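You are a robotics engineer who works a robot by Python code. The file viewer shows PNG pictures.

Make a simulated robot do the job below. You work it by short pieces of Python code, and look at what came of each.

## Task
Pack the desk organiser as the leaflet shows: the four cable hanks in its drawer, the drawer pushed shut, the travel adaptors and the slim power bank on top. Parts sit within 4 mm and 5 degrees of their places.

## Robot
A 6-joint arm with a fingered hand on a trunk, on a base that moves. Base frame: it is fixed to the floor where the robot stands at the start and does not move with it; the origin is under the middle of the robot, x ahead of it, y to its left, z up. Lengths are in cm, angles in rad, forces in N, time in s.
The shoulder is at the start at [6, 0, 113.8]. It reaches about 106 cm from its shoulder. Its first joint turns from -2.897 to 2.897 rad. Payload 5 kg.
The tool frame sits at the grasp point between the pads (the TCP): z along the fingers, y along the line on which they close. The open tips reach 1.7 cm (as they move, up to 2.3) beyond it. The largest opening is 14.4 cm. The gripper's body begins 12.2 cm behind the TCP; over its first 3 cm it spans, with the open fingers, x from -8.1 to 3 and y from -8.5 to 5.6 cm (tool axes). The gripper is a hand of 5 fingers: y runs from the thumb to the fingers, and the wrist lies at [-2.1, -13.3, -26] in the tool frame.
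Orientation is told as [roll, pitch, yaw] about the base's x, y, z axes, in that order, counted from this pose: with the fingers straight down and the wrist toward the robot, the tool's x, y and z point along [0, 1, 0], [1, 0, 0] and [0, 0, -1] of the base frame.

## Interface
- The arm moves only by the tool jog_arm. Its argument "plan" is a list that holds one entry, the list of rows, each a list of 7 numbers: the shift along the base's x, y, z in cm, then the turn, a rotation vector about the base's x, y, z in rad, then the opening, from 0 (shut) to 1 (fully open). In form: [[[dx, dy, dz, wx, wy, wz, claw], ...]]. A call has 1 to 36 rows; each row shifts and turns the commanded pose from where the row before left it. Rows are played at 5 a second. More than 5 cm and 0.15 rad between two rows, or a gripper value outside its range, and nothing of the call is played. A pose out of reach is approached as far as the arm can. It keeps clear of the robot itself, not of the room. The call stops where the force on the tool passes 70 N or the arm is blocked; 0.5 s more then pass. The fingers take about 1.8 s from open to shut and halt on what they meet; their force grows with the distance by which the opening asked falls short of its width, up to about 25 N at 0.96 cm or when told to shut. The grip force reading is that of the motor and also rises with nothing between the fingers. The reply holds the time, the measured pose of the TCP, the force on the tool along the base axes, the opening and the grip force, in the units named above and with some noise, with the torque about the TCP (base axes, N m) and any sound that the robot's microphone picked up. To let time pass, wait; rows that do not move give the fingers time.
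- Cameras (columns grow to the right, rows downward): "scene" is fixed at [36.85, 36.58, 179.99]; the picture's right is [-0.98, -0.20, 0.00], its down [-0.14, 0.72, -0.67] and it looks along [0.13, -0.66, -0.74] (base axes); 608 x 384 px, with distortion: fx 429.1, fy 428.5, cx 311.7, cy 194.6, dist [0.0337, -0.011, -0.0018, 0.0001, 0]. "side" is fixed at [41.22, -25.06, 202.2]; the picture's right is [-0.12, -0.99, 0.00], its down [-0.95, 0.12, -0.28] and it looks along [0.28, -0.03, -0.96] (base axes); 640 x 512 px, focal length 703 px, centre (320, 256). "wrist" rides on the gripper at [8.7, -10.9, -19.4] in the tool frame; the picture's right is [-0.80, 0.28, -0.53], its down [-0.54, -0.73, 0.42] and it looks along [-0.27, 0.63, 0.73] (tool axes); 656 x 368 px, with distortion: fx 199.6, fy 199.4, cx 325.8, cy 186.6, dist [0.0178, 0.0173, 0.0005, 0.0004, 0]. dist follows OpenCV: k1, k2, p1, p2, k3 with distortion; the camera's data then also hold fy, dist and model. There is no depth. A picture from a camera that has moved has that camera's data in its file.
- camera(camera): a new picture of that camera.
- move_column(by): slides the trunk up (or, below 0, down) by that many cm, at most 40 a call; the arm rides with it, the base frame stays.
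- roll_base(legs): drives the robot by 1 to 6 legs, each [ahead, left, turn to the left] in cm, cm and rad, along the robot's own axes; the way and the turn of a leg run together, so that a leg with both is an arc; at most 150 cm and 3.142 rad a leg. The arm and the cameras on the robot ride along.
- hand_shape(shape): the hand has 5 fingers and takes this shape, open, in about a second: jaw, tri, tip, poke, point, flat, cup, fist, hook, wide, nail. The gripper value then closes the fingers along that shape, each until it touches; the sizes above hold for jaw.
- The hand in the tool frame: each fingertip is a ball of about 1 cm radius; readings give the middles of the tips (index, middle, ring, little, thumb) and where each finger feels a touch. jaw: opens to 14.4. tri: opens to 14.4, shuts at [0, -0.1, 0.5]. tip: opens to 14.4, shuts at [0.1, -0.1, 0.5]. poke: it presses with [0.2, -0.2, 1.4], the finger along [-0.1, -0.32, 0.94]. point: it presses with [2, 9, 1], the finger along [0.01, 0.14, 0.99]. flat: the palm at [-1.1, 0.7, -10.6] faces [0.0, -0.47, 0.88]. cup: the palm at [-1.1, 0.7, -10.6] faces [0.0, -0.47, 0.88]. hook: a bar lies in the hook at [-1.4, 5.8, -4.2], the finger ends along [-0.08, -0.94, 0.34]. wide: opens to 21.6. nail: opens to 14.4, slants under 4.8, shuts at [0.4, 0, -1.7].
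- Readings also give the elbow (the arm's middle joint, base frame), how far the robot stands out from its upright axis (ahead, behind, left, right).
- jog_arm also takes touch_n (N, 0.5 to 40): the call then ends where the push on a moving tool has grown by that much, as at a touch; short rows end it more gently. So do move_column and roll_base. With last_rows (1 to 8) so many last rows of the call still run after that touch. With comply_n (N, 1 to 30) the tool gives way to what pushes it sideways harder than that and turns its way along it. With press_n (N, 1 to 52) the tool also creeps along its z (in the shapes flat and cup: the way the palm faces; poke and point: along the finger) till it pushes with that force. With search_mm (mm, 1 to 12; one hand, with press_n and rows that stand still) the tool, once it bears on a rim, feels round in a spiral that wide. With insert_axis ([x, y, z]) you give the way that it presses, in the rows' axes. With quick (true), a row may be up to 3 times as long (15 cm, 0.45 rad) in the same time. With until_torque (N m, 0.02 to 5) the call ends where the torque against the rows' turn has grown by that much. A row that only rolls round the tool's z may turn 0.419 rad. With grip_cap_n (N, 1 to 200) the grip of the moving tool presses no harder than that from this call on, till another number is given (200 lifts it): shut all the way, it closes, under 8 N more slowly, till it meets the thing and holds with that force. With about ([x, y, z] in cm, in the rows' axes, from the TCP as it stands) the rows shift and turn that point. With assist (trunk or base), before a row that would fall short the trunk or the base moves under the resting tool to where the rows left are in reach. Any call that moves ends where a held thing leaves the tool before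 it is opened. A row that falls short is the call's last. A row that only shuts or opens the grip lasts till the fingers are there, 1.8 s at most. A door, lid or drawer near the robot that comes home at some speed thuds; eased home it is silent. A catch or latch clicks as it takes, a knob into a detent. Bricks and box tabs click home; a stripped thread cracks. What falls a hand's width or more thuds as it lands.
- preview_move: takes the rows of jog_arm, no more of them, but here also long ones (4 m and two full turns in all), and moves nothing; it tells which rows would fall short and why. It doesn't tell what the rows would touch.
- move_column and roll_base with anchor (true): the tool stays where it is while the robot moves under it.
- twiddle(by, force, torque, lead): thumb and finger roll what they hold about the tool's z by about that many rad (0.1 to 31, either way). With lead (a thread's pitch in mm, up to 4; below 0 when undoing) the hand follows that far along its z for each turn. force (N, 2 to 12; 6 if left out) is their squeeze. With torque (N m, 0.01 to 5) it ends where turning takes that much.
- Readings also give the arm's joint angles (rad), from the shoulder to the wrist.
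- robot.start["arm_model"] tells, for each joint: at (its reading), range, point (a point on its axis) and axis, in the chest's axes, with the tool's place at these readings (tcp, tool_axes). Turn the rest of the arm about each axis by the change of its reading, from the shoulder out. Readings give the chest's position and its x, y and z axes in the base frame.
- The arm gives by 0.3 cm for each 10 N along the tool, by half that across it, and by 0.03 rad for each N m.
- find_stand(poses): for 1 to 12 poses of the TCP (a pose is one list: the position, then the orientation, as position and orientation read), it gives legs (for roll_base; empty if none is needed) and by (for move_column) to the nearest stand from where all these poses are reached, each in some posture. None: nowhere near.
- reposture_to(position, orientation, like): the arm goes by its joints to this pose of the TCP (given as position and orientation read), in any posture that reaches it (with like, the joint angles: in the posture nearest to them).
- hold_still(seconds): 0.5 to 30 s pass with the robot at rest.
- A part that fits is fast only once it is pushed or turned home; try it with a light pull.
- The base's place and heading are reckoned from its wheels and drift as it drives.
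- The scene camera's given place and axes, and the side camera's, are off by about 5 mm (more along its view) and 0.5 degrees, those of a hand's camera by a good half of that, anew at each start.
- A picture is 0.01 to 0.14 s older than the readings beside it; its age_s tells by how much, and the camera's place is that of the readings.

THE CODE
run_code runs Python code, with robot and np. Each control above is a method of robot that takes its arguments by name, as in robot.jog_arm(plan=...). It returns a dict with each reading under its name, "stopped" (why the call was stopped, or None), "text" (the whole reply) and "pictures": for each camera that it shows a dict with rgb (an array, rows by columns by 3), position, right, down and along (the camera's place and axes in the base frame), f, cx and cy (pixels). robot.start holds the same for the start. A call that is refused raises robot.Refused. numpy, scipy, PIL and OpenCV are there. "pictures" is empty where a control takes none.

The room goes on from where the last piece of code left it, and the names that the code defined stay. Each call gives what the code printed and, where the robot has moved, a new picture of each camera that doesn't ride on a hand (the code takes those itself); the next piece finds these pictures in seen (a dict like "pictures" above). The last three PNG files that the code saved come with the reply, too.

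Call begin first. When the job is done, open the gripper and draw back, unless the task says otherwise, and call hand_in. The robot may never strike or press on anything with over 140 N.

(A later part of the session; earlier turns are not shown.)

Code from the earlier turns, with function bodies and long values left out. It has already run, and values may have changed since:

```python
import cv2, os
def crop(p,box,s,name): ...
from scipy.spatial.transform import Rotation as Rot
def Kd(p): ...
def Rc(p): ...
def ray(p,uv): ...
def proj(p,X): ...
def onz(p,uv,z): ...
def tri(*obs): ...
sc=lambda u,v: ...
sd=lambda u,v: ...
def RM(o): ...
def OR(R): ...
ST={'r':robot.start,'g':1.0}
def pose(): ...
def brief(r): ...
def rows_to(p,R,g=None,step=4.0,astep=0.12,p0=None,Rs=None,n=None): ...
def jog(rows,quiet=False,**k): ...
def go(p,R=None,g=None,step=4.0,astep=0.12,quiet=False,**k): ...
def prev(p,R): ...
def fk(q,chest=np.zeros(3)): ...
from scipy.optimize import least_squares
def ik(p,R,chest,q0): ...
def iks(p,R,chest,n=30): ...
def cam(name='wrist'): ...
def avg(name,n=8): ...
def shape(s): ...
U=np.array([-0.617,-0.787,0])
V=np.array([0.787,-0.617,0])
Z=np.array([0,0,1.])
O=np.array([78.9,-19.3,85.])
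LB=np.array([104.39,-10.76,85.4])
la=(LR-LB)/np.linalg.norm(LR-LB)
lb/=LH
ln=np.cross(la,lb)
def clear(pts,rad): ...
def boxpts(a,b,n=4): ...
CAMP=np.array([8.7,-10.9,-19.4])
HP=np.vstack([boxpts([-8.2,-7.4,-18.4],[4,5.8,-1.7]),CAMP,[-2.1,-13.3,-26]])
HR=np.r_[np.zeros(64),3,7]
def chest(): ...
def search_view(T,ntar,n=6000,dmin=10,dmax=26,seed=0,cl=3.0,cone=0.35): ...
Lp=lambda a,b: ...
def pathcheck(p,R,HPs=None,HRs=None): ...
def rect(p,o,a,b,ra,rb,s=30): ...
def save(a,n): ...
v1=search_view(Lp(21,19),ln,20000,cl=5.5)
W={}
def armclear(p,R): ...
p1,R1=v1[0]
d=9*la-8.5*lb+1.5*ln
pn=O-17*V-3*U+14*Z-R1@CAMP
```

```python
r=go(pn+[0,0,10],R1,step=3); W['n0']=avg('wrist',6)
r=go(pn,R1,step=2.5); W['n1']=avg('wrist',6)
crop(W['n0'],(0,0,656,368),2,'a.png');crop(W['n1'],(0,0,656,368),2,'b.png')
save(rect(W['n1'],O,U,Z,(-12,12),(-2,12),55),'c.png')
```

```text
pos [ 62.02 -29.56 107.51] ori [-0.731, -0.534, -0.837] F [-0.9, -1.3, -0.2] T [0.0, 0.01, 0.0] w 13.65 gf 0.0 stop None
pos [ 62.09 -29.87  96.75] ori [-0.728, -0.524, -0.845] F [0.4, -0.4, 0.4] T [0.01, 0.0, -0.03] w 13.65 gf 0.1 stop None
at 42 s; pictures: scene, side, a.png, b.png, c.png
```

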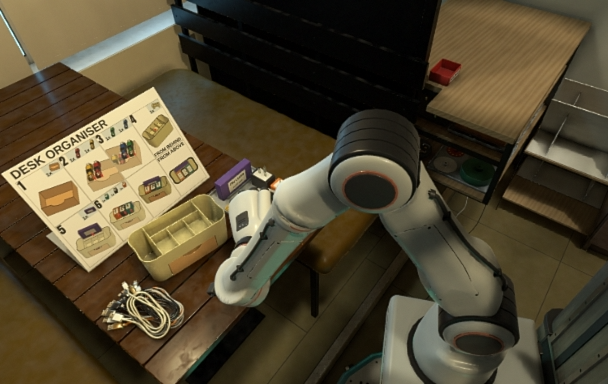

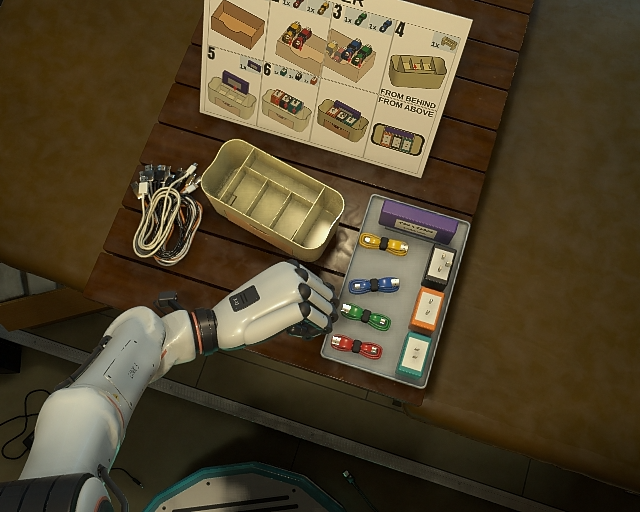

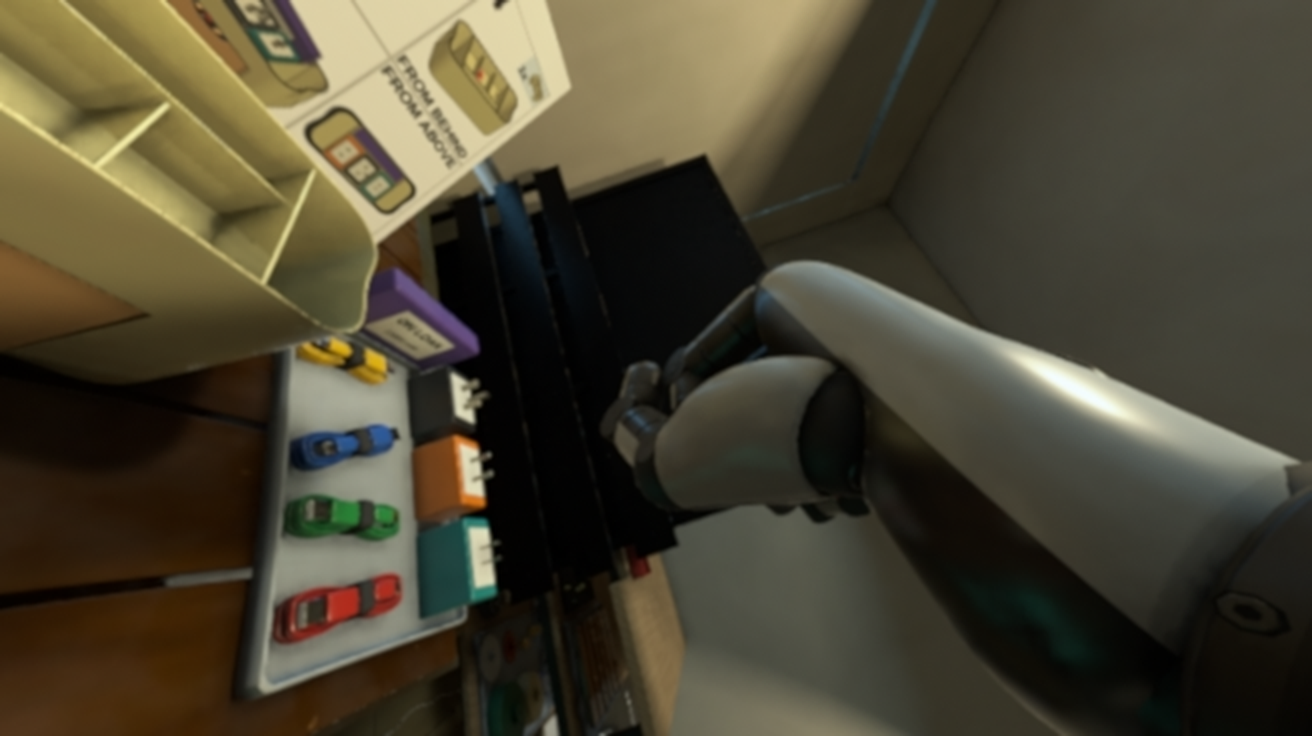

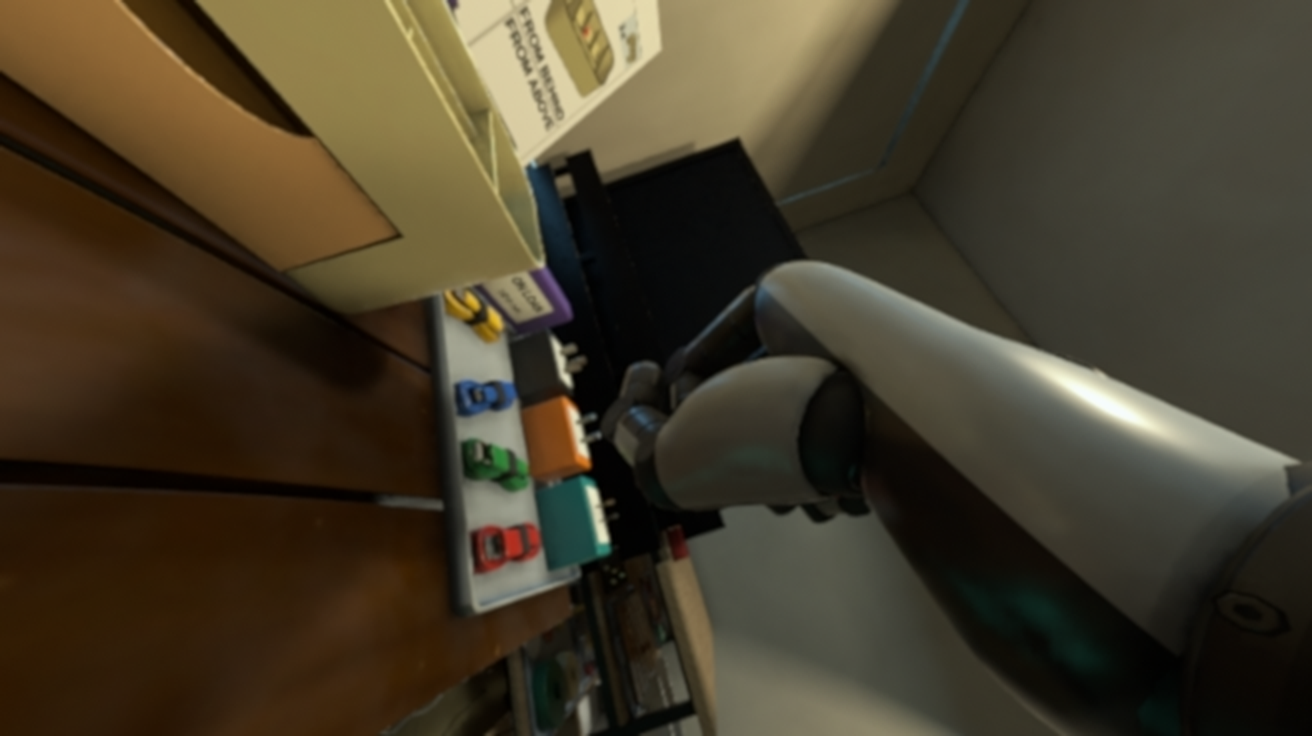

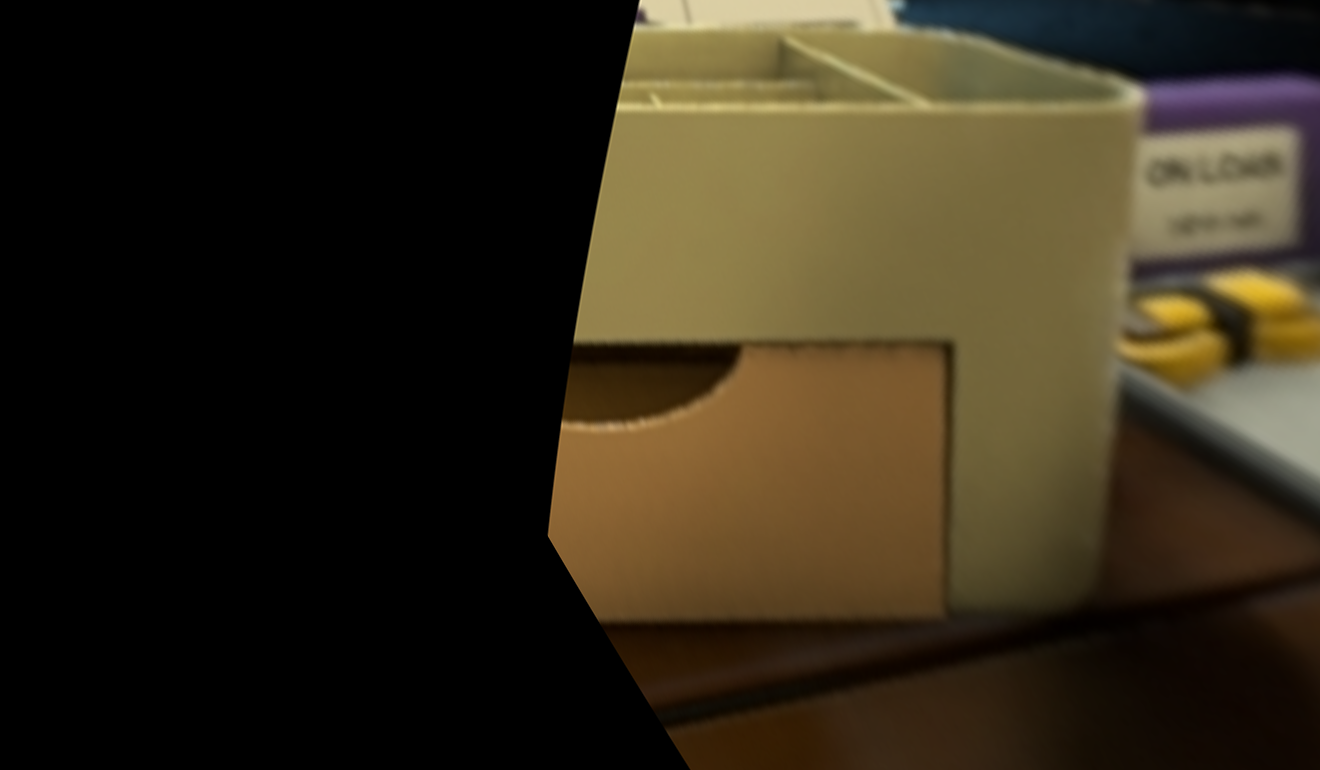

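```python
r=go(pn+[0,0,16],R1,step=3)
Rh=Rot.from_rotvec([0,0,-0.2]).as_matrix()@np.array([[0,0,1],[0,-1,0],[1,0,0.]]).T
print(OR(Rh))
ph=np.array([62,-28,158.])
print(robot.preview_move(plan=[rows_to(ph,Rh)])['text'])
print(iks(ph,Rh,chest(),20))
```

```text
pos [ 62.1  -29.64 113.11] ori [-0.729, -0.531, -0.849] F [-0.2, -0.1, 0.8] T [-0.02, 0.03, 0.0] w 13.65 gf 0.0 stop None
[ 1.57  0.   -1.77]
every row is in reach
fingertips at the last pose, as now bent (base frame): [[54.0, -25.6, 158.7], [54.1, -25.4, 156.6], [53.5, -24.8, 154.4], [52.9, -24.7, 152.6], [58.6, -29.9, 160.7]]
[array([ 0.32, -0.63,  0.  ,  2.02, -1.43,  0.65,  2.62]), array([ 0.32, -0.63,  0.  ,  2.02,  2.04, -0.65, -0.19])]
at 43 s; pictures: scene, side
```

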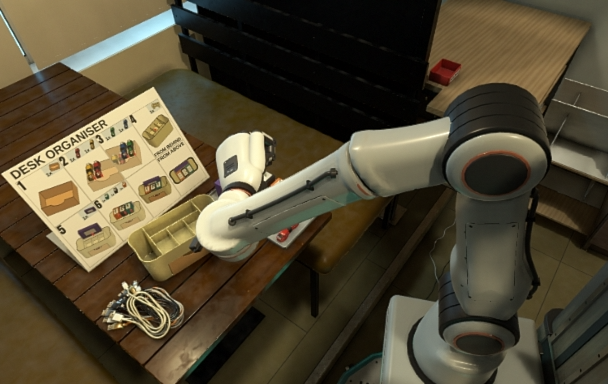

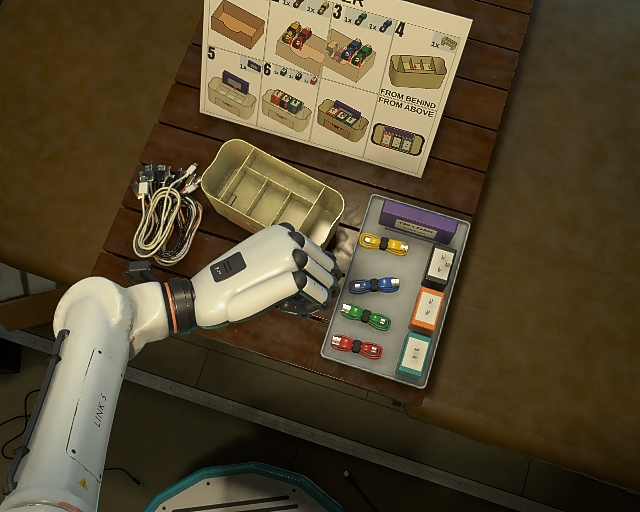

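```python
r=go(ph,Rh,step=4,astep=0.1)
def prof(p,s=45,ry=(-7,7),rz=(-11,3),x=0):
    P_,R_=pose(); return rect(p,P_+R_[:,0]*x,R_[:,1],-R_[:,2],ry,(-rz[1],-rz[0]),s)
ims=[]
shape('nail'); r=jog([[0,0,0,0,0,0,0.2]]); print(r['fingertips']); a=avg('side',4); ims.append(prof(a)); W['pn']=a
shape('tip'); r=jog([[0,0,0,0,0,0,0.2]]); print(r['fingertips']); a=avg('side',4); ims.append(prof(a)); W['pt']=a
r=shape('poke'); print(r['fingertips']); a=avg('side',4); ims.append(prof(a)); W['pp']=a
r=shape('point'); print(r['fingertips']); a=avg('side',4); ims.append(prof(a,ry=(-2,12)))
g=lambda im,e=0.65:(255*(im/255.)**e).astype(np.uint8)
gam=g
save(gam(np.hstack(ims[:2])),'a.png');save(gam(np.hstack(ims[2:])),'b.png')
```

```text
pos [ 62.   -28.06 157.85] ori [1.575, -0.006, -1.771] F [-0.4, 0.7, 0.3] T [-0.03, -0.01, -0.04] w 13.65 gf 0.1 stop None
pos [ 61.96 -28.03 157.84] ori [1.575, -0.006, -1.771] F [0.0, -0.2, 0.1] T [-0.03, -0.01, -0.01] w 2.79 gf 0.0 stop None
[[0.37, 2.4, -1.58], [-1.29, -0.6, -6.72], [-3.49, -1.03, -7.84], [-5.22, -1.24, -8.69], [0.31, -2.57, -1.68]]
pos [ 61.96 -28.03 157.84] ori [1.575, -0.006, -1.771] F [0.3, 0.1, 0.6] T [0.01, 0.04, 0.02] w 2.63 gf 0.3 stop None
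[[0.06, 1.76, 0.6], [-1.2, -0.6, -6.76], [-3.53, -1.03, -7.95], [-5.16, -1.18, -8.85], [0.09, -2.1, 0.23]]
[[0.2, 0.65, 0.58], [-1.22, -0.51, -6.47], [-3.57, -1.12, -6.99], [-5.4, -1.17, -8.18], [1.52, -0.01, -5.29]]
[[1.93, 8.67, 0.23], [-1.44, -1.09, -7.45], [-3.62, -1.43, -8.59], [-5.33, -1.63, -8.62], [2.64, 4.68, -3.88]]
at 59 s; pictures: scene, side, a.png, b.png
```

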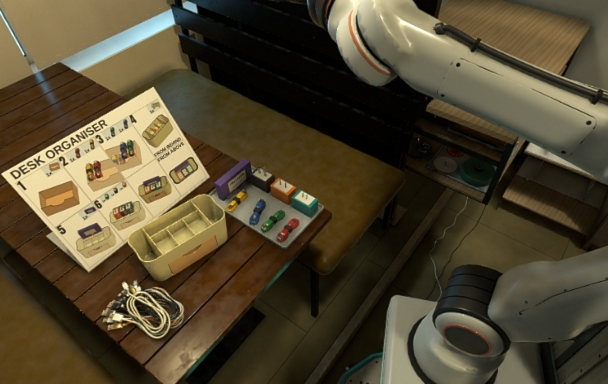

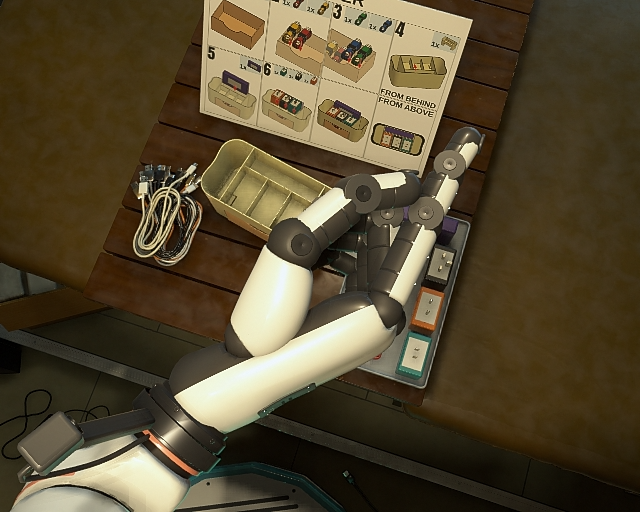

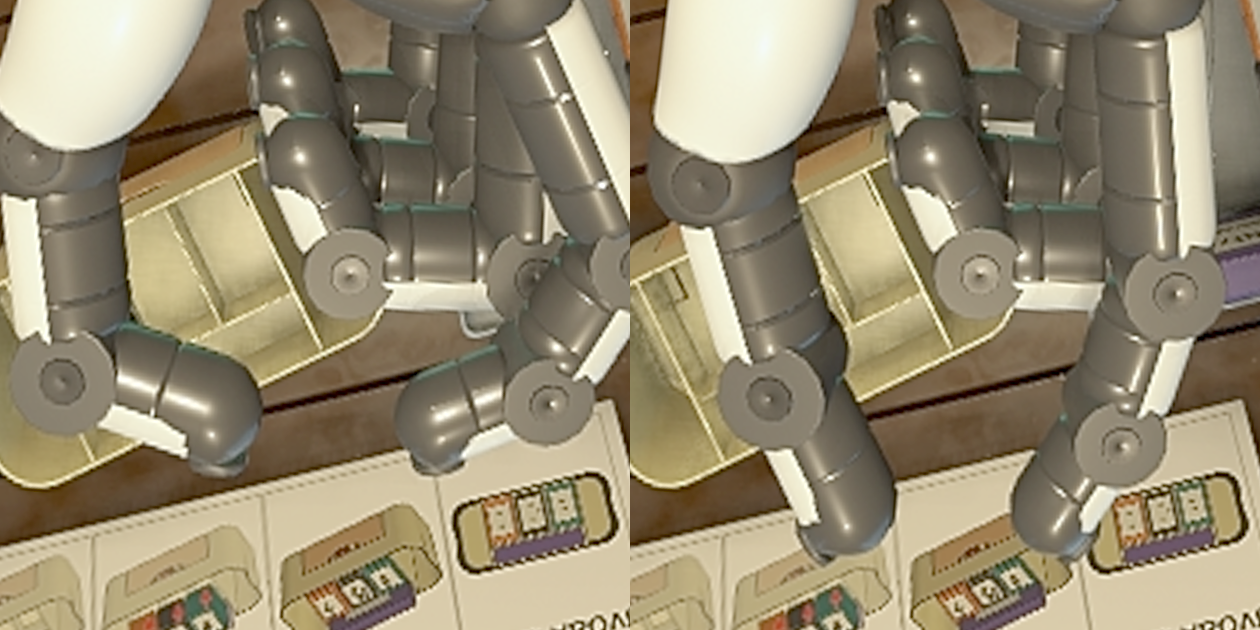

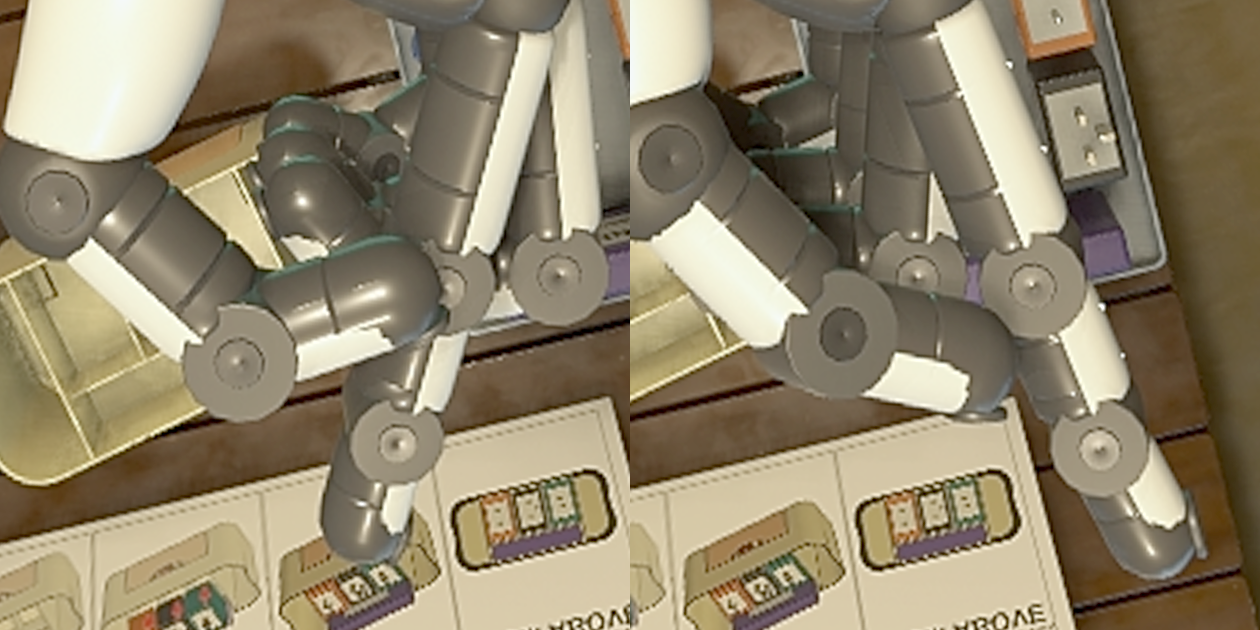

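```python
import time
base=cam('side'); gry=lambda p:cv2.cvtColor(p['rgb'],cv2.COLOR_RGB2GRAY).astype(np.float32)
def track(a,b,c,h=14,s=25):
    T=gry(a)[c[1]-h:c[1]+h,c[0]-h:c[0]+h]; I=gry(b)[c[1]-h-s:c[1]+h+s,c[0]-h-s:c[0]+h+s]
    m=cv2.matchTemplate(I,T,cv2.TM_CCOEFF_NORMED); y,x=np.unravel_index(m.argmax(),m.shape)
    f=lambda l,c_,r:(l-r)/(2*(l-2*c_+r))
    return np.array([x-s+f(*m[y,x-1:x+2]),y-s+f(*m[y-1:y+2,x])])
rng=np.random.default_rng(1)
for i in range(8):
    d=rng.normal(size=3); d*=2.5/np.linalg.norm(d)
    r=jog([[*d,0,0,0,1.0],[*(-d),0,0,0,1.0],[0,0,0,0,0,0,1.0]],quiet=True)
    b=cam('side'); t=track(base,b,(385,312))
    q=r['joint angles']; f=fk(q,np.array([12.16,-2.94,113.66]))[0]
    print(np.array(r['position']),r['orientation'],'fk',f,'chest',r['chest position'],'seen dx,dy',np.array([-t[1],-t[0]])*0.065)
for i in range(3):
    r=robot.hold_still(seconds=0.5); print(r['position'],r['orientation'],r['joint angles'])
```

```text
[ 62.12 -28.09 158.12] [1.575, -0.006, -1.77] fk [ 62.09 -28.18 157.83] chest [12.1, -2.92, 113.81] seen dx,dy [ 0.17 -0.06]
[ 62.08 -27.98 158.04] [1.575, -0.006, -1.771] fk [ 62.21 -28.16 157.9 ] chest [12.09, -2.92, 113.81] seen dx,dy [0.25 0.02]
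[ 62.05 -28.16 158.06] [1.572, 0.002, -1.776] fk [ 62.2  -28.3  157.86] chest [12.1, -2.92, 113.81] seen dx,dy [ 0.22 -0.15]
[ 62.13 -28.08 157.86] [1.572, 0.002, -1.776] fk [ 62.16 -28.27 157.66] chest [12.11, -2.92, 113.81] seen dx,dy [ 0.09 -0.09]
[ 62.04 -28.14 157.97] [1.572, 0.002, -1.776] fk [ 62.25 -28.2  157.63] chest [12.09, -2.92, 113.81] seen dx,dy [ 0.21 -0.02]
[ 61.96 -28.24 157.9 ] [1.572, 0.002, -1.776] fk [ 62.05 -28.26 157.78] chest [12.12, -2.92, 113.81] seen dx,dy [-0.01 -0.12]
[ 62.03 -28.28 157.81] [1.572, 0.002, -1.776] fk [ 62.19 -28.34 157.69] chest [12.09, -2.92, 113.81] seen dx,dy [ 0.18 -0.12]
[ 62.07 -28.17 157.57] [1.572, 0.002, -1.776] fk [ 62.18 -28.33 157.55] chest [12.09, -2.91, 113.81] seen dx,dy [ 0.15 -0.2 ]
[62.09, -28.17, 157.59] [1.572, 0.002, -1.776] [0.321, -0.623, 0.0, 2.026, -1.461, 0.646, 2.656]
[62.1, -28.17, 157.58] [1.572, 0.002, -1.776] [0.321, -0.621, 0.0, 2.025, -1.461, 0.646, 2.656]
[62.1, -28.18, 157.58] [1.572, 0.002, -1.776] [0.321, -0.623, 0.0, 2.026, -1.461, 0.646, 2.656]
at 69 s; pictures: scene, side
```

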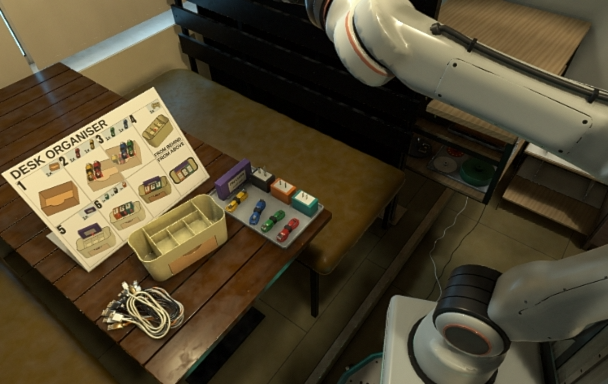

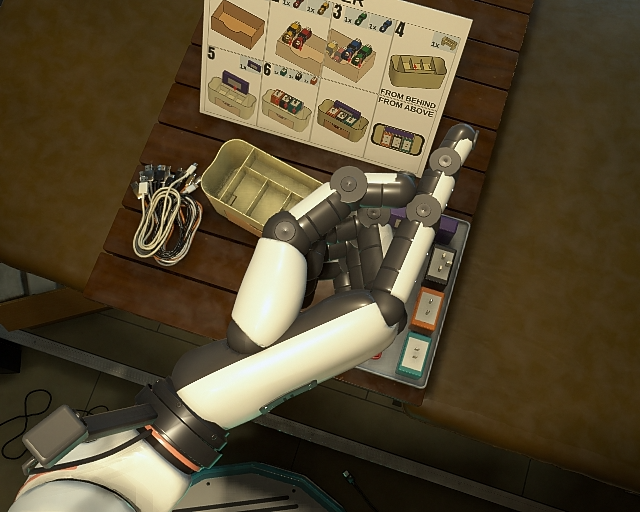

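```python
D2=None
shape('tip'); jog([[0,0,0,0,0,0,0.3]],quiet=True)
HPT=np.vstack([boxpts([-8.2,-8.5,-18.4],[3.4,7.5,-3.5]),boxpts([-1,-4.5,-3],[1,4.5,1.6],3),CAMP,[-2.1,-13.3,-26]]); HRT=np.r_[np.zeros(64+27),3,7]
views=[([60,-28,112],[0,0,-0.66]),([72,-32,104],[0,0,-0.66]),([62,-45,100],[0,0,-0.44]),([66,-42,102],[0,0,0.3]),([72,-24,104],[0,0,0.3]),([66,-28,104],[0,0,0.9]),
 ([70,-28,106],[0,-0.3,-1.0]),([66,-24,103],[0,0,-1.5]),([62,-20,102],[0,0,-2.2]),([60,-38,102],[0,0,-1.5])]
rows=[];p0,Rs=pose()
for p,o in views:
    R=RM(o); rows+=rows_to(p,R,p0=p0,Rs=Rs,step=25,astep=0.9);p0=np.array(p,float);Rs=R
    print(clear(HPT@R.T+p0,HRT).min())
print(robot.preview_move(plan=[rows[:12]])['text'])
```

```text
17.10142361237722
7.4542185689311955
5.400000000000006
7.400000000000006
7.2000000000000055
8.031212620450676
9.239035237317776
7.642812120171289
12.724124105802554
7.400000000000006
would fall short: row 1, 2, 3, 4, 5, 6, 7, 8, 9, 10, 11 (row 1: the arm would meet the robot's body; short by 8.4 cm and 0.332 rad; another posture of the arm reaches the last pose; with assist the robot looks for a place from which the rows are in reach)
fingertips at the last pose, as now bent (base frame): [[66.2, -27.1, 102.8], [64.7, -23.5, 110.1], [62.4, -23.2, 111.2], [60.7, -23.3, 112.1], [65.7, -20.7, 103.0]]
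at 72 s; pictures: scene, side
```

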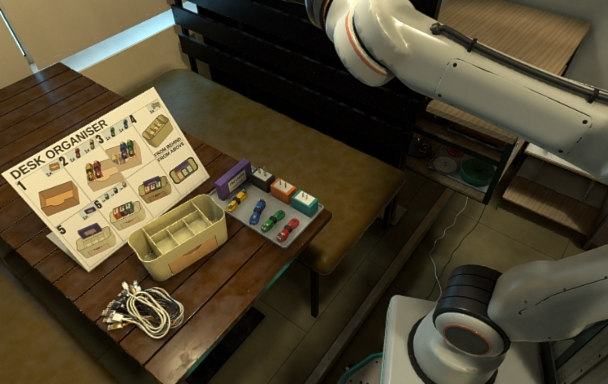

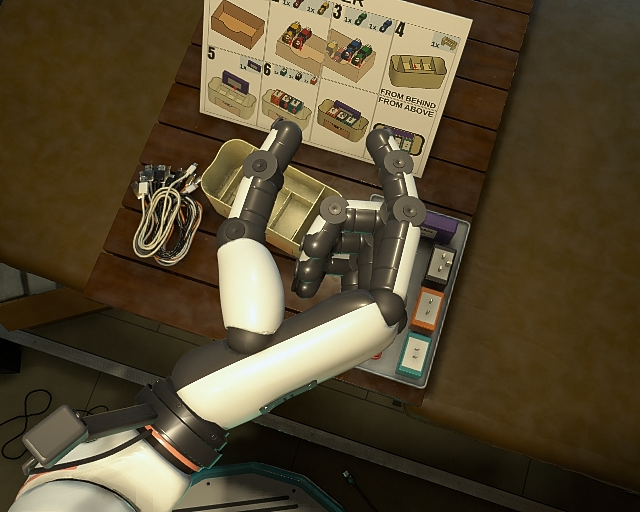

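```python
def ok(p,R,**k):
    t=robot.preview_move(plan=[rows_to(p,R,**k)[:36]])['text']
    if not t.startswith('every row'): print('PREVIEW',t.split('\n')[0]); return False
    return True
assert ok(pn+[0,0,16],R1); go(pn+[0,0,16],R1)
D2=avg('side',8); S2=avg('scene',8)
CAL=[]
def snap(n=3):
    robot.hold_still(seconds=0.5)
    w=avg('wrist',n); r=robot.hold_still(seconds=0.5); ST['r']=r
    w['tp'],w['tR']=pose(); w['q']=r['joint angles']; w['tips']=np.array(r['fingertips']); return w
for p,o in views[:6]:
    R=RM(o)
    if not ok(p,R): continue
    print(pathcheck(p,R,HPT,HRT).min())
    r=go(p,R,step=3,astep=0.09); print(r['joint angles'])
    w=snap(); w['side']=cam('side'); w['scene']=cam('scene'); CAL.append(w)
ims=[w['rgb'] for w in CAL]
while len(ims)%2: ims.append(ims[0]*0)
save(np.vstack([np.hstack(ims[i:i+2]) for i in range(0,len(ims),2)]),'a.png')
```

```text
pos [ 62.25 -29.72 113.5 ] ori [-0.732, -0.526, -0.843] F [-0.8, -0.1, 0.7] T [0.02, -0.03, 0.03] w 4.25 gf 0.1 stop None
17.10142361237722
pos [ 59.91 -28.05 111.79] ori [0.001, -0.001, -0.662] F [0.3, 0.2, 0.1] T [-0.01, -0.03, -0.02] w 4.25 gf 0.1 stop None
[0.559, -0.239, 0.0, 2.18, -0.279, 0.648, 0.016]
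7.454218568931195
pos [ 71.77 -31.93 103.94] ori [0.001, 0.0, -0.662] F [0.3, -0.3, 0.5] T [-0.03, -0.02, 0.0] w 4.25 gf 0.1 stop None
[0.497, 0.182, 0.0, 1.932, -0.37, 0.463, 0.251]
5.400000000000006
pos [ 62.18 -44.95 100.23] ori [0.002, 0.001, -0.434] F [-0.6, 1.0, -0.4] T [0.02, -0.01, -0.01] w 4.25 gf 0.1 stop None
[0.894, 0.278, 0.0, 1.906, 0.529, 0.52, -1.119]
5.623504003080598
pos [ 65.86 -42.05 101.99] ori [-0.001, -0.003, 0.296] F [-0.3, -0.5, -0.1] T [0.0, 0.0, -0.02] w 4.25 gf 0.0 stop None
[0.902, 0.459, 0.0, 1.602, 0.447, 1.129, -1.913]
6.311557239027634
pos [ 72.11 -24.06 104.07] ori [-0.004, 0.002, 0.303] F [-0.4, -0.6, 0.6] T [0.04, 0.0, 0.0] w 4.25 gf 0.0 stop None
[0.578, 0.239, 0.0, 1.855, 0.517, 0.871, -1.592]
7.246725427558746
pos [ 65.77 -27.81 103.9 ] ori [0.005, 0.0, 0.899] F [-0.2, 0.4, 0.2] T [0.04, -0.02, 0.0] w 4.25 gf 0.2 stop None
[0.731, 0.384, 0.0, 1.658, 0.267, 1.466, -2.332]
at 97 s; pictures: scene, side, a.png
```

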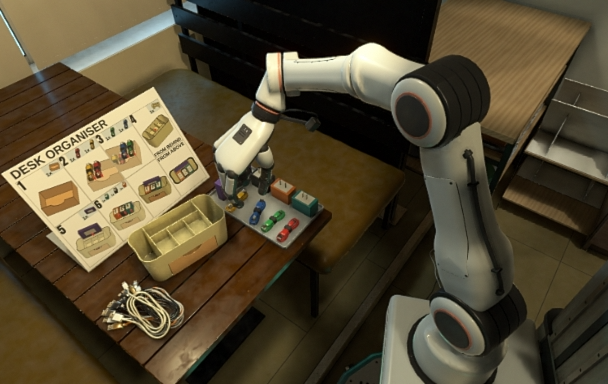

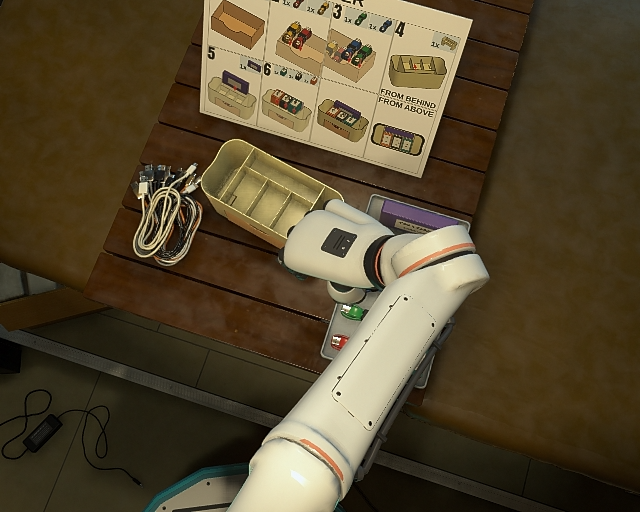

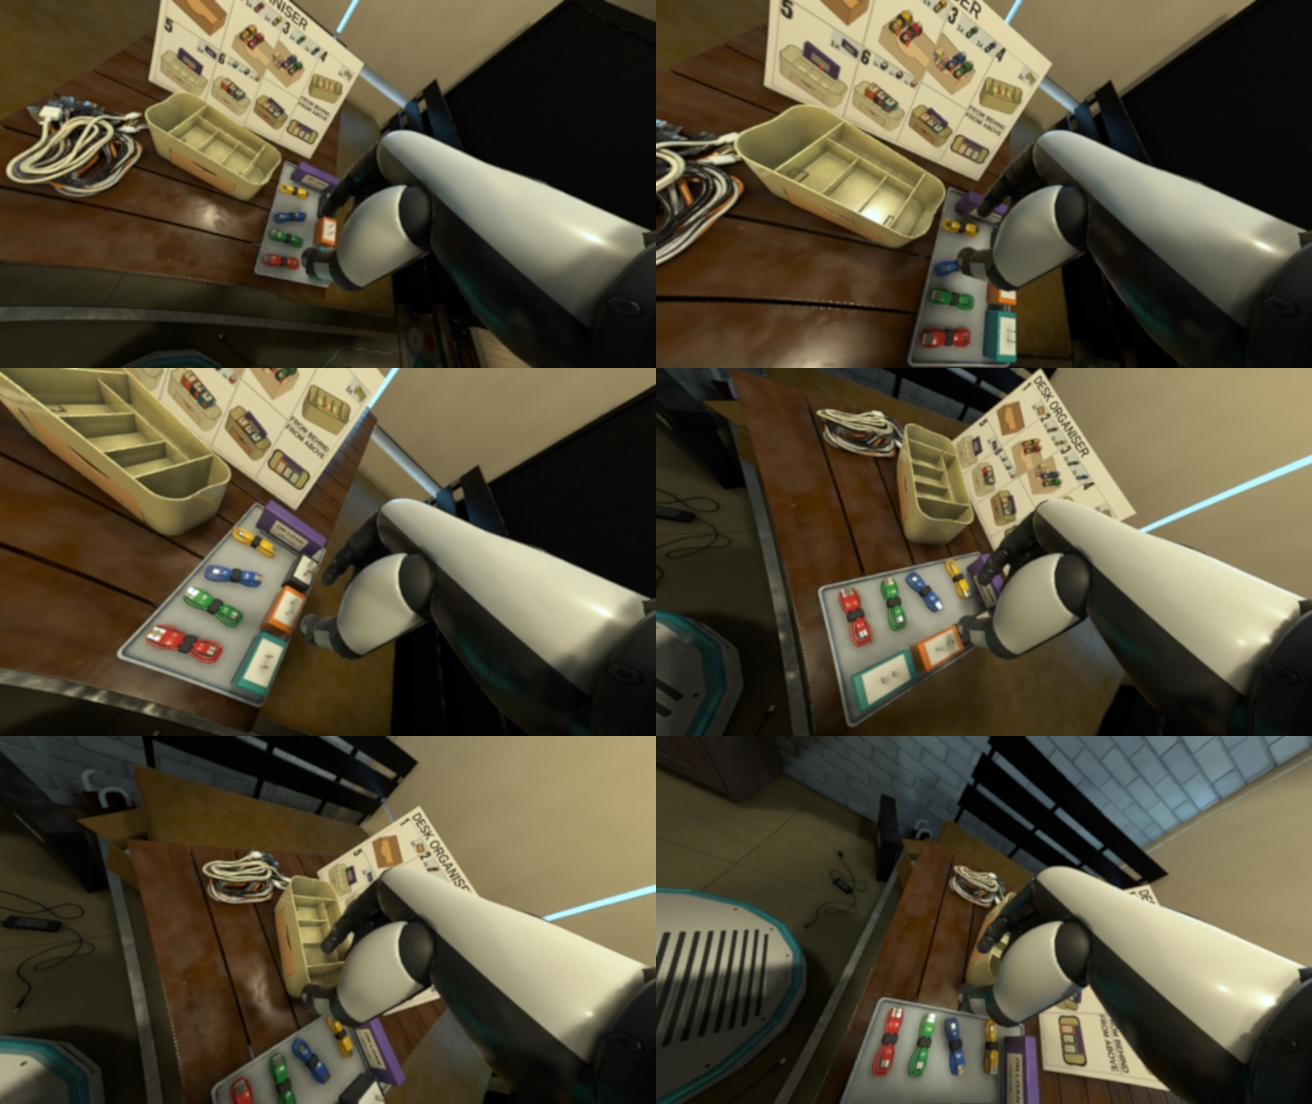

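```python
for p,o in [([68,-28,106],[0,0,0])]+views[6:]:
    R=RM(o)
    if not ok(p,R): continue
    c=pathcheck(p,R,HPT,HRT).min(); print(c); assert c>3
    r=go(p,R,step=3,astep=0.09); print(r['joint angles'])
    w=snap(); w['side']=cam('side'); w['scene']=cam('scene'); CAL.append(w)
ims=[w['rgb'] for w in CAL[6:]]
while len(ims)%2: ims.append(ims[0]*0)
save(np.vstack([np.hstack(ims[i:i+2]) for i in range(0,len(ims),2)]),'a.png')
for w in CAL[:3]:
    print(w['tR'].T@(w['position']-w['tp']), (Rc(w)@w['tR']).round(3).tolist())
```

```text
7.969149994721483
pos [ 68.14 -28.11 106.06] ori [-0.003, 0.0, 0.003] F [0.6, -1.2, 0.4] T [0.02, -0.03, 0.0] w 4.25 gf 0.0 stop None
[0.639, 0.112, 0.0, 1.963, 0.464, 0.728, -1.279]
9.239035237317776
pos [ 70.07 -27.88 106.02] ori [0.001, -0.303, -1.012] F [-0.5, -0.6, 0.2] T [0.0, 0.03, -0.01] w 4.25 gf 0.0 stop None
[0.222, 0.038, 0.0, 2.196, -1.578, 0.731, 1.691]
7.642812120171289
pos [ 65.95 -24.03 102.96] ori [0.006, -0.006, -1.501] F [-0.2, -0.2, -0.3] T [-0.02, 0.0, -0.03] w 4.25 gf 0.1 stop None
[0.176, 0.14, 0.0, 2.018, -1.101, 1.134, 1.48]
7.636271910704747
pos [ 62.22 -19.72 101.85] ori [0.0, 0.009, -2.203] F [-0.8, -0.2, 0.2] T [0.01, 0.01, 0.04] w 4.25 gf 0.0 stop None
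[0.105, 0.276, 0.0, 1.862, -1.052, 1.665, 1.806]
7.390417249111437
pos [ 59.89 -38.08 102.26] ori [0.001, 0.004, -1.492] F [0.0, -0.1, 0.1] T [-0.02, 0.02, -0.01] w 4.25 gf 0.1 stop None
[0.524, 0.127, 0.0, 2.049, -1.047, 0.869, 1.302]
[  8.71 -11.12 -19.5 ] [[-0.797, 0.285, -0.532], [-0.542, -0.725, 0.425], [-0.265, 0.627, 0.732]]
[  8.7  -10.89 -19.49] [[-0.796, 0.286, -0.533], [-0.544, -0.724, 0.424], [-0.264, 0.627, 0.732]]
[  8.62 -10.99 -19.43] [[-0.796, 0.284, -0.534], [-0.543, -0.725, 0.423], [-0.267, 0.627, 0.732]]
at 113 s; pictures: scene, side, a.png
```

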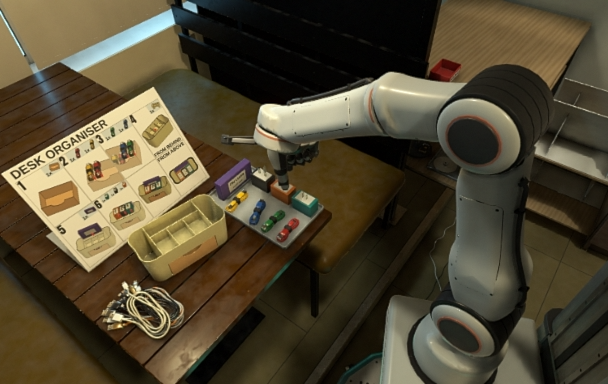

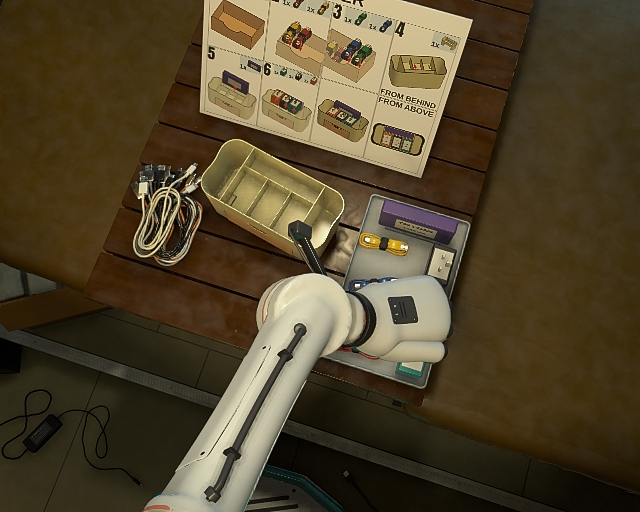

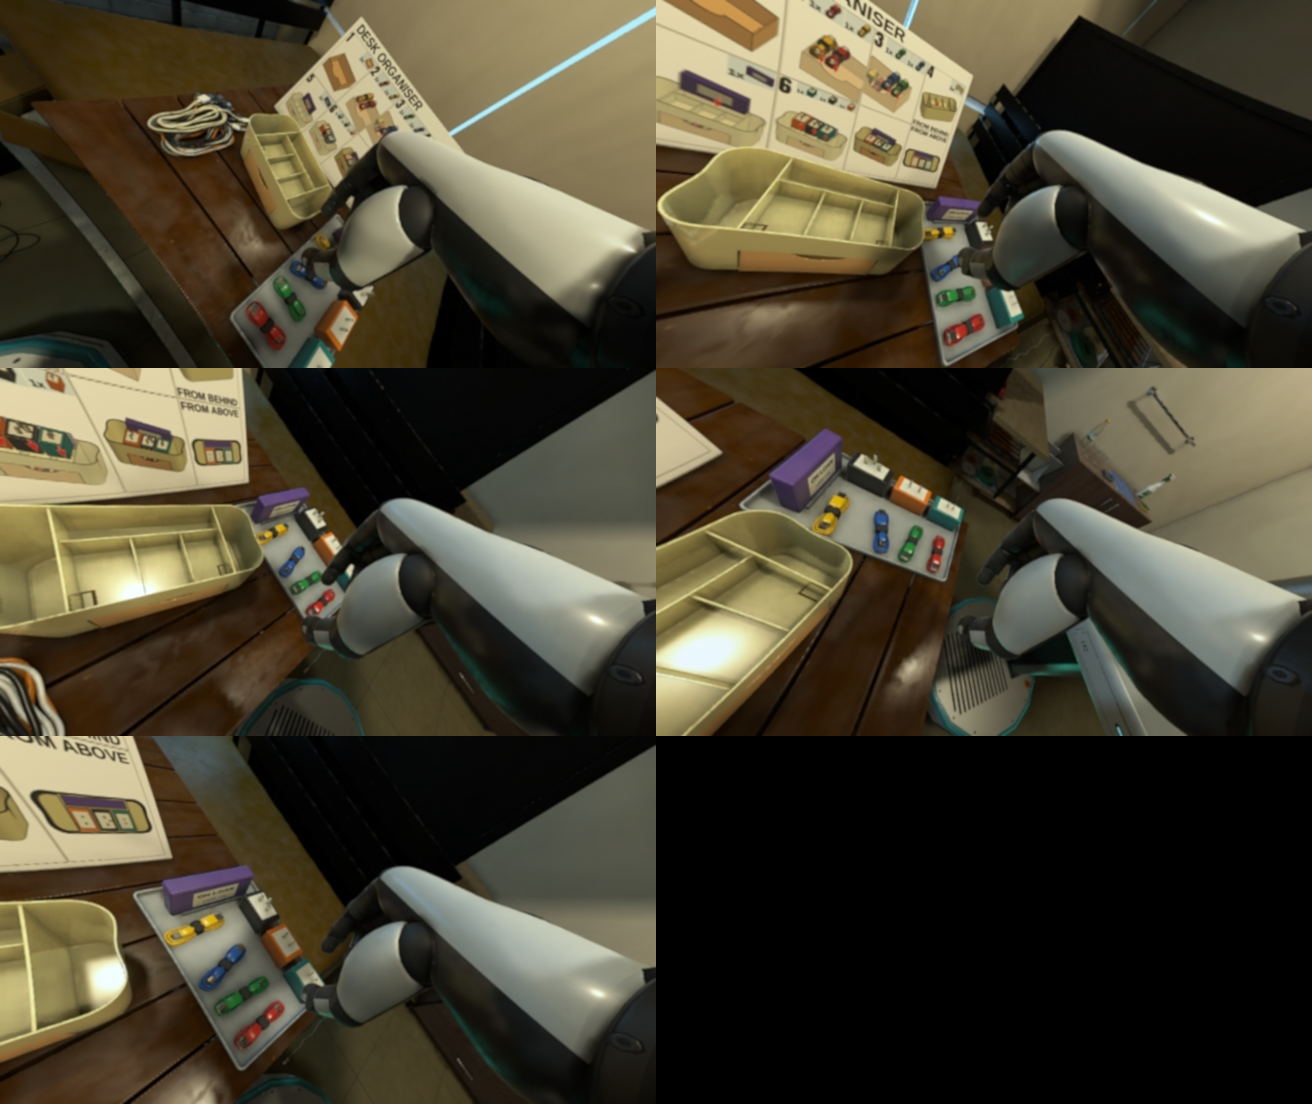

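```python
ALLW=CAL+[W[k] for k in ['l1','l2','l4','l5','n0','n1']]
# hand mask in wrist pictures
HM=np.ones((368,656),np.uint8); cv2.fillPoly(HM,[np.array([(295,240),(295,275),(340,298),(400,275),(440,270),(500,368),(656,368),(656,220),(400,120),(370,130),(310,180)])],0)
def corr(p,c):
    q=dict(p); M=Rc(p); q['position']=np.array(p['position'])+M.T@c[:3]; M2=Rot.from_rotvec(c[3:6]).as_matrix()@M
    q['right'],q['down'],q['along']=M2; return q
CC={'wrist':np.zeros(6),'side':np.zeros(6),'scene':np.zeros(6)}
def kind(p): return {656:'wrist',640:'side',608:'scene'}[p['rgb'].shape[1]]
def C(p): return corr(p,CC[kind(p)])
LM=[]
for a in np.arange(3,41,3.5):
    for b in np.arange(3,28,3.5): LM.append(dict(X=Lp(a,b),a=la,b=lb,h=2.0,t='leaf'))
EX,EY=np.array([1.,0,0]),np.array([0,1.,0])
for k,uv,z in [('red',(707,905),87.0),('green',(744,785),87.0),('blue',(778,660),87.0),('yellow',(817,495),87.0),('teal',(940,932),90.3),('orange',(995,750),90.3),('black',(1042,572),90.3)]:
    LM.append(dict(X=onz(D2,sd(*uv),z),a=EX,b=EY,h=2.4,t=k))
def match(cams,ref,srch=1.5,thr=0.75):
    obs=[]
    for j,L in enumerate(LM):
        h=L['h'];s=15
        uv=proj(ref,L['X'])[0]
        if not(15<uv[0]<625 and 15<uv[1]<500): continue
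        T=cv2.GaussianBlur(rect(ref,L['X'],L['a'],L['b'],(-h,h),(-h,h),s),(0,0),1.5).astype(np.float32)
        if T.mean(2).std()<12: continue
        gx=cv2.Sobel(T.mean(2),cv2.CV_32F,1,0);gy=cv2.Sobel(T.mean(2),cv2.CV_32F,0,1)
        ev=np.linalg.eigvalsh([[(gx*gx).sum(),(gx*gy).sum()],[(gx*gy).sum(),(gy*gy).sum()]])
        if ev[0]<0.2*ev[1]: continue
        obs.append((0,j,uv))
        for i,p in enumerate(cams):
            if i==0: continue
            v=p['position']-L['X']; v/=np.linalg.norm(v)
            if abs(v@np.cross(L['a'],L['b']))<(0.4 if L['t']=='leaf' else 0.6): continue
            cs=np.array([L['X']+x*h*L['a']+y*h*L['b'] for x in(-1,0,1) for y in(-1,0,1)])
            if ((cs-p['position'])@p['along']).min()<2: continue
            cs=proj(p,cs); H_,W_=p['rgb'].shape[:2]
            if cs.min()<2 or cs[:,0].max()>W_-3 or cs[:,1].max()>H_-3: continue
            if kind(p)=='wrist' and not HM[cs[:,1].astype(int),cs[:,0].astype(int)].all(): continue
            I=rect(p,L['X'],L['a'],L['b'],(-h-srch,h+srch),(-h-srch,h+srch),s).astype(np.float32)
            m=cv2.matchTemplate(I,T,cv2.TM_CCOEFF_NORMED); y,x=np.unravel_index(m.argmax(),m.shape)
            if m.max()<thr or x in(0,m.shape[1]-1) or y in(0,m.shape[0]-1): continue
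            f=lambda l,c_,r:(l-r)/(2*(l-2*c_+r))
            dx=(x+f(*m[y,x-1:x+2]))/s-srch; dy=-((y+f(*m[y-1:y+2,x]))/s-srch)
            obs.append((i,j,proj(p,L['X']+dx*L['a']+dy*L['b'])[0]))
    return obs
RAW=[D2,S2]+ALLW
from scipy.sparse import lil_matrix
def BA(obs,pv0=None):
    cnt=np.bincount([o[1] for o in obs],minlength=len(LM)); obs=[o for o in obs if cnt[o[1]]>=3]
    js=sorted(set(o[1] for o in obs)); jm={j:k for k,j in enumerate(js)}; nw=len(ALLW)
    byc={}
    for o in obs: byc.setdefault(o[0],[]).append(o)
    def cams_of(x):
        cs=[corr(D2,x[6:12]),corr(S2,x[12:18])]
        for i,w in enumerate(ALLW): cs.append(corr(w,x[:6]+x[18+6*i:24+6*i]))
        return cs
    def f(x):
        cs=cams_of(x);X=x[18+6*nw:].reshape(-1,3);res=[]
        for i,ol in byc.items():
            res.append(((proj(cs[i],X[[jm[o[1]] for o in ol]])-np.array([o[2] for o in ol]))/0.4).ravel())
        pri=np.r_[x[:3]/.3,x[3:6]/.006,x[6:9]/.8,x[9:12]/.01,x[12:15]/.8,x[15:18]/.01,(x[18:18+6*nw].reshape(-1,6)/[.07,.07,.07,.002,.002,.002]).ravel()]
        r=np.concatenate(res); r=np.sign(r)*np.sqrt(2*(np.sqrt(1+r*r)-1))
        return np.r_[r,pri]
    x0=np.r_[CC['wrist'],CC['side'],CC['scene'],np.zeros(6*nw),np.array([LM[j]['X'] for j in js]).ravel()]
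    s=least_squares(f,x0,x_scale='jac',max_nfev=25); x=s.x
    CC['wrist'],CC['side'],CC['scene']=x[:6],x[6:12],x[12:18]
    X=x[18+6*nw:].reshape(-1,3)
    for j in js: LM[j]['X']=X[jm[j]]
    cs=cams_of(x)
    for i,ol in sorted(byc.items()):
        e=np.linalg.norm(proj(cs[i],X[[jm[o[1]] for o in ol]])-np.array([o[2] for o in ol]),axis=1)
        print(i,len(ol),'med px',np.median(e).round(2), (x[18+6*(i-2):24+6*(i-2)]*[1,1,1,100,100,100]) if i>1 else '')
    for k in CC: print(k,CC[k]*[1,1,1,100,100,100])
    return cs,js
t=time.time()
cams=[C(p) for p in RAW]
for it in range(2):
    obs=match(cams,cams[0],srch=2.0 if it==0 else 1.0); cams,js=BA(obs); print(time.time()-t)
for L in LM[-7:]: print(L['t'],L['X'])
```

```text
0 65 med px 0.11 
1 58 med px 0.08 
2 55 med px 0.06 [ 0.01  0.02 -0.01  0.05 -0.02  0.02]
3 54 med px 0.06 [-0.01  0.04 -0.04  0.1   0.   -0.14]
4 29 med px 0.09 [-0.02  0.    0.02  0.01  0.12  0.12]
5 40 med px 0.08 [-0.02 -0.01  0.01  0.01  0.04  0.1 ]
6 6 med px 0.14 [-0.   -0.02 -0.01 -0.09 -0.01  0.03]
7 5 med px 0.03 [-0.   -0.    0.01 -0.04  0.01  0.  ]
8 26 med px 0.07 [0.01 0.04 0.05 0.12 0.04 0.16]
9 51 med px 0.06 [ 0.   -0.02 -0.01 -0.05 -0.01  0.01]
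10 19 med px 0.11 [ 0.03 -0.04  0.04  0.02 -0.14 -0.17]
11 7 med px 0.78 [ 0.03  0.02 -0.03 -0.01 -0.06  0.1 ]
12 7 med px 0.17 [ 0.05  0.02 -0.11 -0.05  0.12  0.09]
13 16 med px 0.16 [-0.05  0.    0.11 -0.03 -0.05 -0.01]
14 24 med px 0.16 [-0.   -0.06 -0.01  0.    0.05 -0.07]
15 2 med px 0.21 [ 0.04  0.06  0.06  0.14 -0.1   0.01]
16 7 med px 0.09 [-0.1   0.01 -0.05 -0.05  0.19  0.13]
17 17 med px 0.15 [ 0.01 -0.07 -0.05 -0.23 -0.1  -0.3 ]
18 6 med px 0.05 [ 0.02  0.01  0.01  0.06 -0.06 -0.04]
wrist [ 0.17  0.09  0.08 -0.27  0.12  0.32]
side [ 0.1  -0.1   0.7  -0.36  0.34  0.56]
scene [-0.45 -0.11  1.25  0.19  0.94  0.36]
33.327619791030884
0 73 med px 0.1 
1 66 med px 0.06 
2 63 med px 0.06 [ 0.01  0.02 -0.01  0.06 -0.01  0.  ]
3 62 med px 0.06 [ 0.    0.04 -0.06  0.14  0.03 -0.17]
4 31 med px 0.1 [-0.02 -0.    0.03  0.    0.13  0.1 ]
5 44 med px 0.06 [-0.02 -0.02  0.02 -0.01  0.03  0.11]
6 6 med px 0.16 [ 0.01 -0.01 -0.02 -0.08 -0.02  0.07]
7 7 med px 0.07 [ 0.   -0.    0.01 -0.05  0.02  0.04]
8 31 med px 0.07 [0.   0.03 0.06 0.11 0.04 0.15]
9 58 med px 0.08 [-0.   -0.01 -0.01 -0.06 -0.03 -0.01]
10 21 med px 0.08 [ 0.03 -0.03  0.04  0.02 -0.15 -0.2 ]
11 7 med px 0.64 [ 0.04  0.02 -0.02 -0.02 -0.09  0.1 ]
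12 10 med px 0.13 [ 0.06  0.02 -0.12 -0.09  0.12  0.13]
13 20 med px 0.12 [-0.07 -0.    0.12 -0.04 -0.02  0.02]
14 35 med px 0.1 [-0.   -0.06 -0.03  0.07  0.03 -0.09]
15 6 med px 0.08 [ 0.05  0.08  0.06  0.16 -0.09  0.  ]
16 9 med px 0.12 [-0.11  0.01 -0.04 -0.09  0.18  0.12]
17 19 med px 0.12 [-0.   -0.07 -0.04 -0.23 -0.08 -0.33]
18 6 med px 0.09 [ 0.02  0.02  0.01  0.06 -0.1  -0.  ]
wrist [ 0.15  0.11  0.1  -0.3   0.11  0.32]
side [ 0.15 -0.03  0.74 -0.41  0.38  0.56]
scene [-0.4  -0.17  1.27  0.25  0.98  0.36]
54.90451002120972
red [ 59.04 -33.11  86.98]
green [ 63.72 -35.21  86.82]
blue [ 68.86 -37.45  86.46]
yellow [ 75.73 -39.93  86.9 ]
teal [ 56.24 -41.77  90.16]
orange [ 63.26 -45.12  90.2 ]
black [ 70.44 -48.26  90.01]
at 113 s; pictures: none, as the robot has not moved
```

```python
def grid(im,ra,rb,s,st=1,lab=2,col=(0,255,255),alpha=0.25):
    im=np.ascontiguousarray(im); ov=im.copy()
    for a in np.arange(np.ceil(ra[0]),ra[1],st):
        x=int(round((a-ra[0])*s)); cv2.line(ov,(x,0),(x,im.shape[0]),col,1)
    for b in np.arange(np.ceil(rb[0]),rb[1],st):
        y=int(round((rb[1]-b)*s)); cv2.line(ov,(0,y),(im.shape[1],y),col,1)
    im=cv2.addWeighted(ov,alpha,im,1-alpha,0)
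    for a in np.arange(np.ceil(ra[0]/lab)*lab,ra[1],lab): cv2.putText(im,'%g'%a,(int((a-ra[0])*s)+2,12),0,0.42,col,1,cv2.LINE_AA)
    for b in np.arange(np.ceil(rb[0]/lab)*lab,rb[1],lab): cv2.putText(im,'%g'%b,(2,int((rb[1]-b)*s)-2),0,0.42,col,1,cv2.LINE_AA)
    return im
def rg(p,o,a,b,ra,rb,s=30,e=0.8,**k): return grid(gam(rect(p,o,a,b,ra,rb,s),e),ra,rb,s,**k)
def mosaic(ims,n=2):
    ims=list(ims)
    while len(ims)%n: ims.append(ims[0]*0)
    return np.vstack([np.hstack(ims[i:i+n]) for i in range(0,len(ims),n)])
o=O+[0,0,9.3]
save(mosaic([rg(cams[i],o,U,V,(-13,12),(-2,13),28) for i in [0,1,3,4,9,10]]),'a.png')
```

```text
at 113 s; pictures: a.png
```

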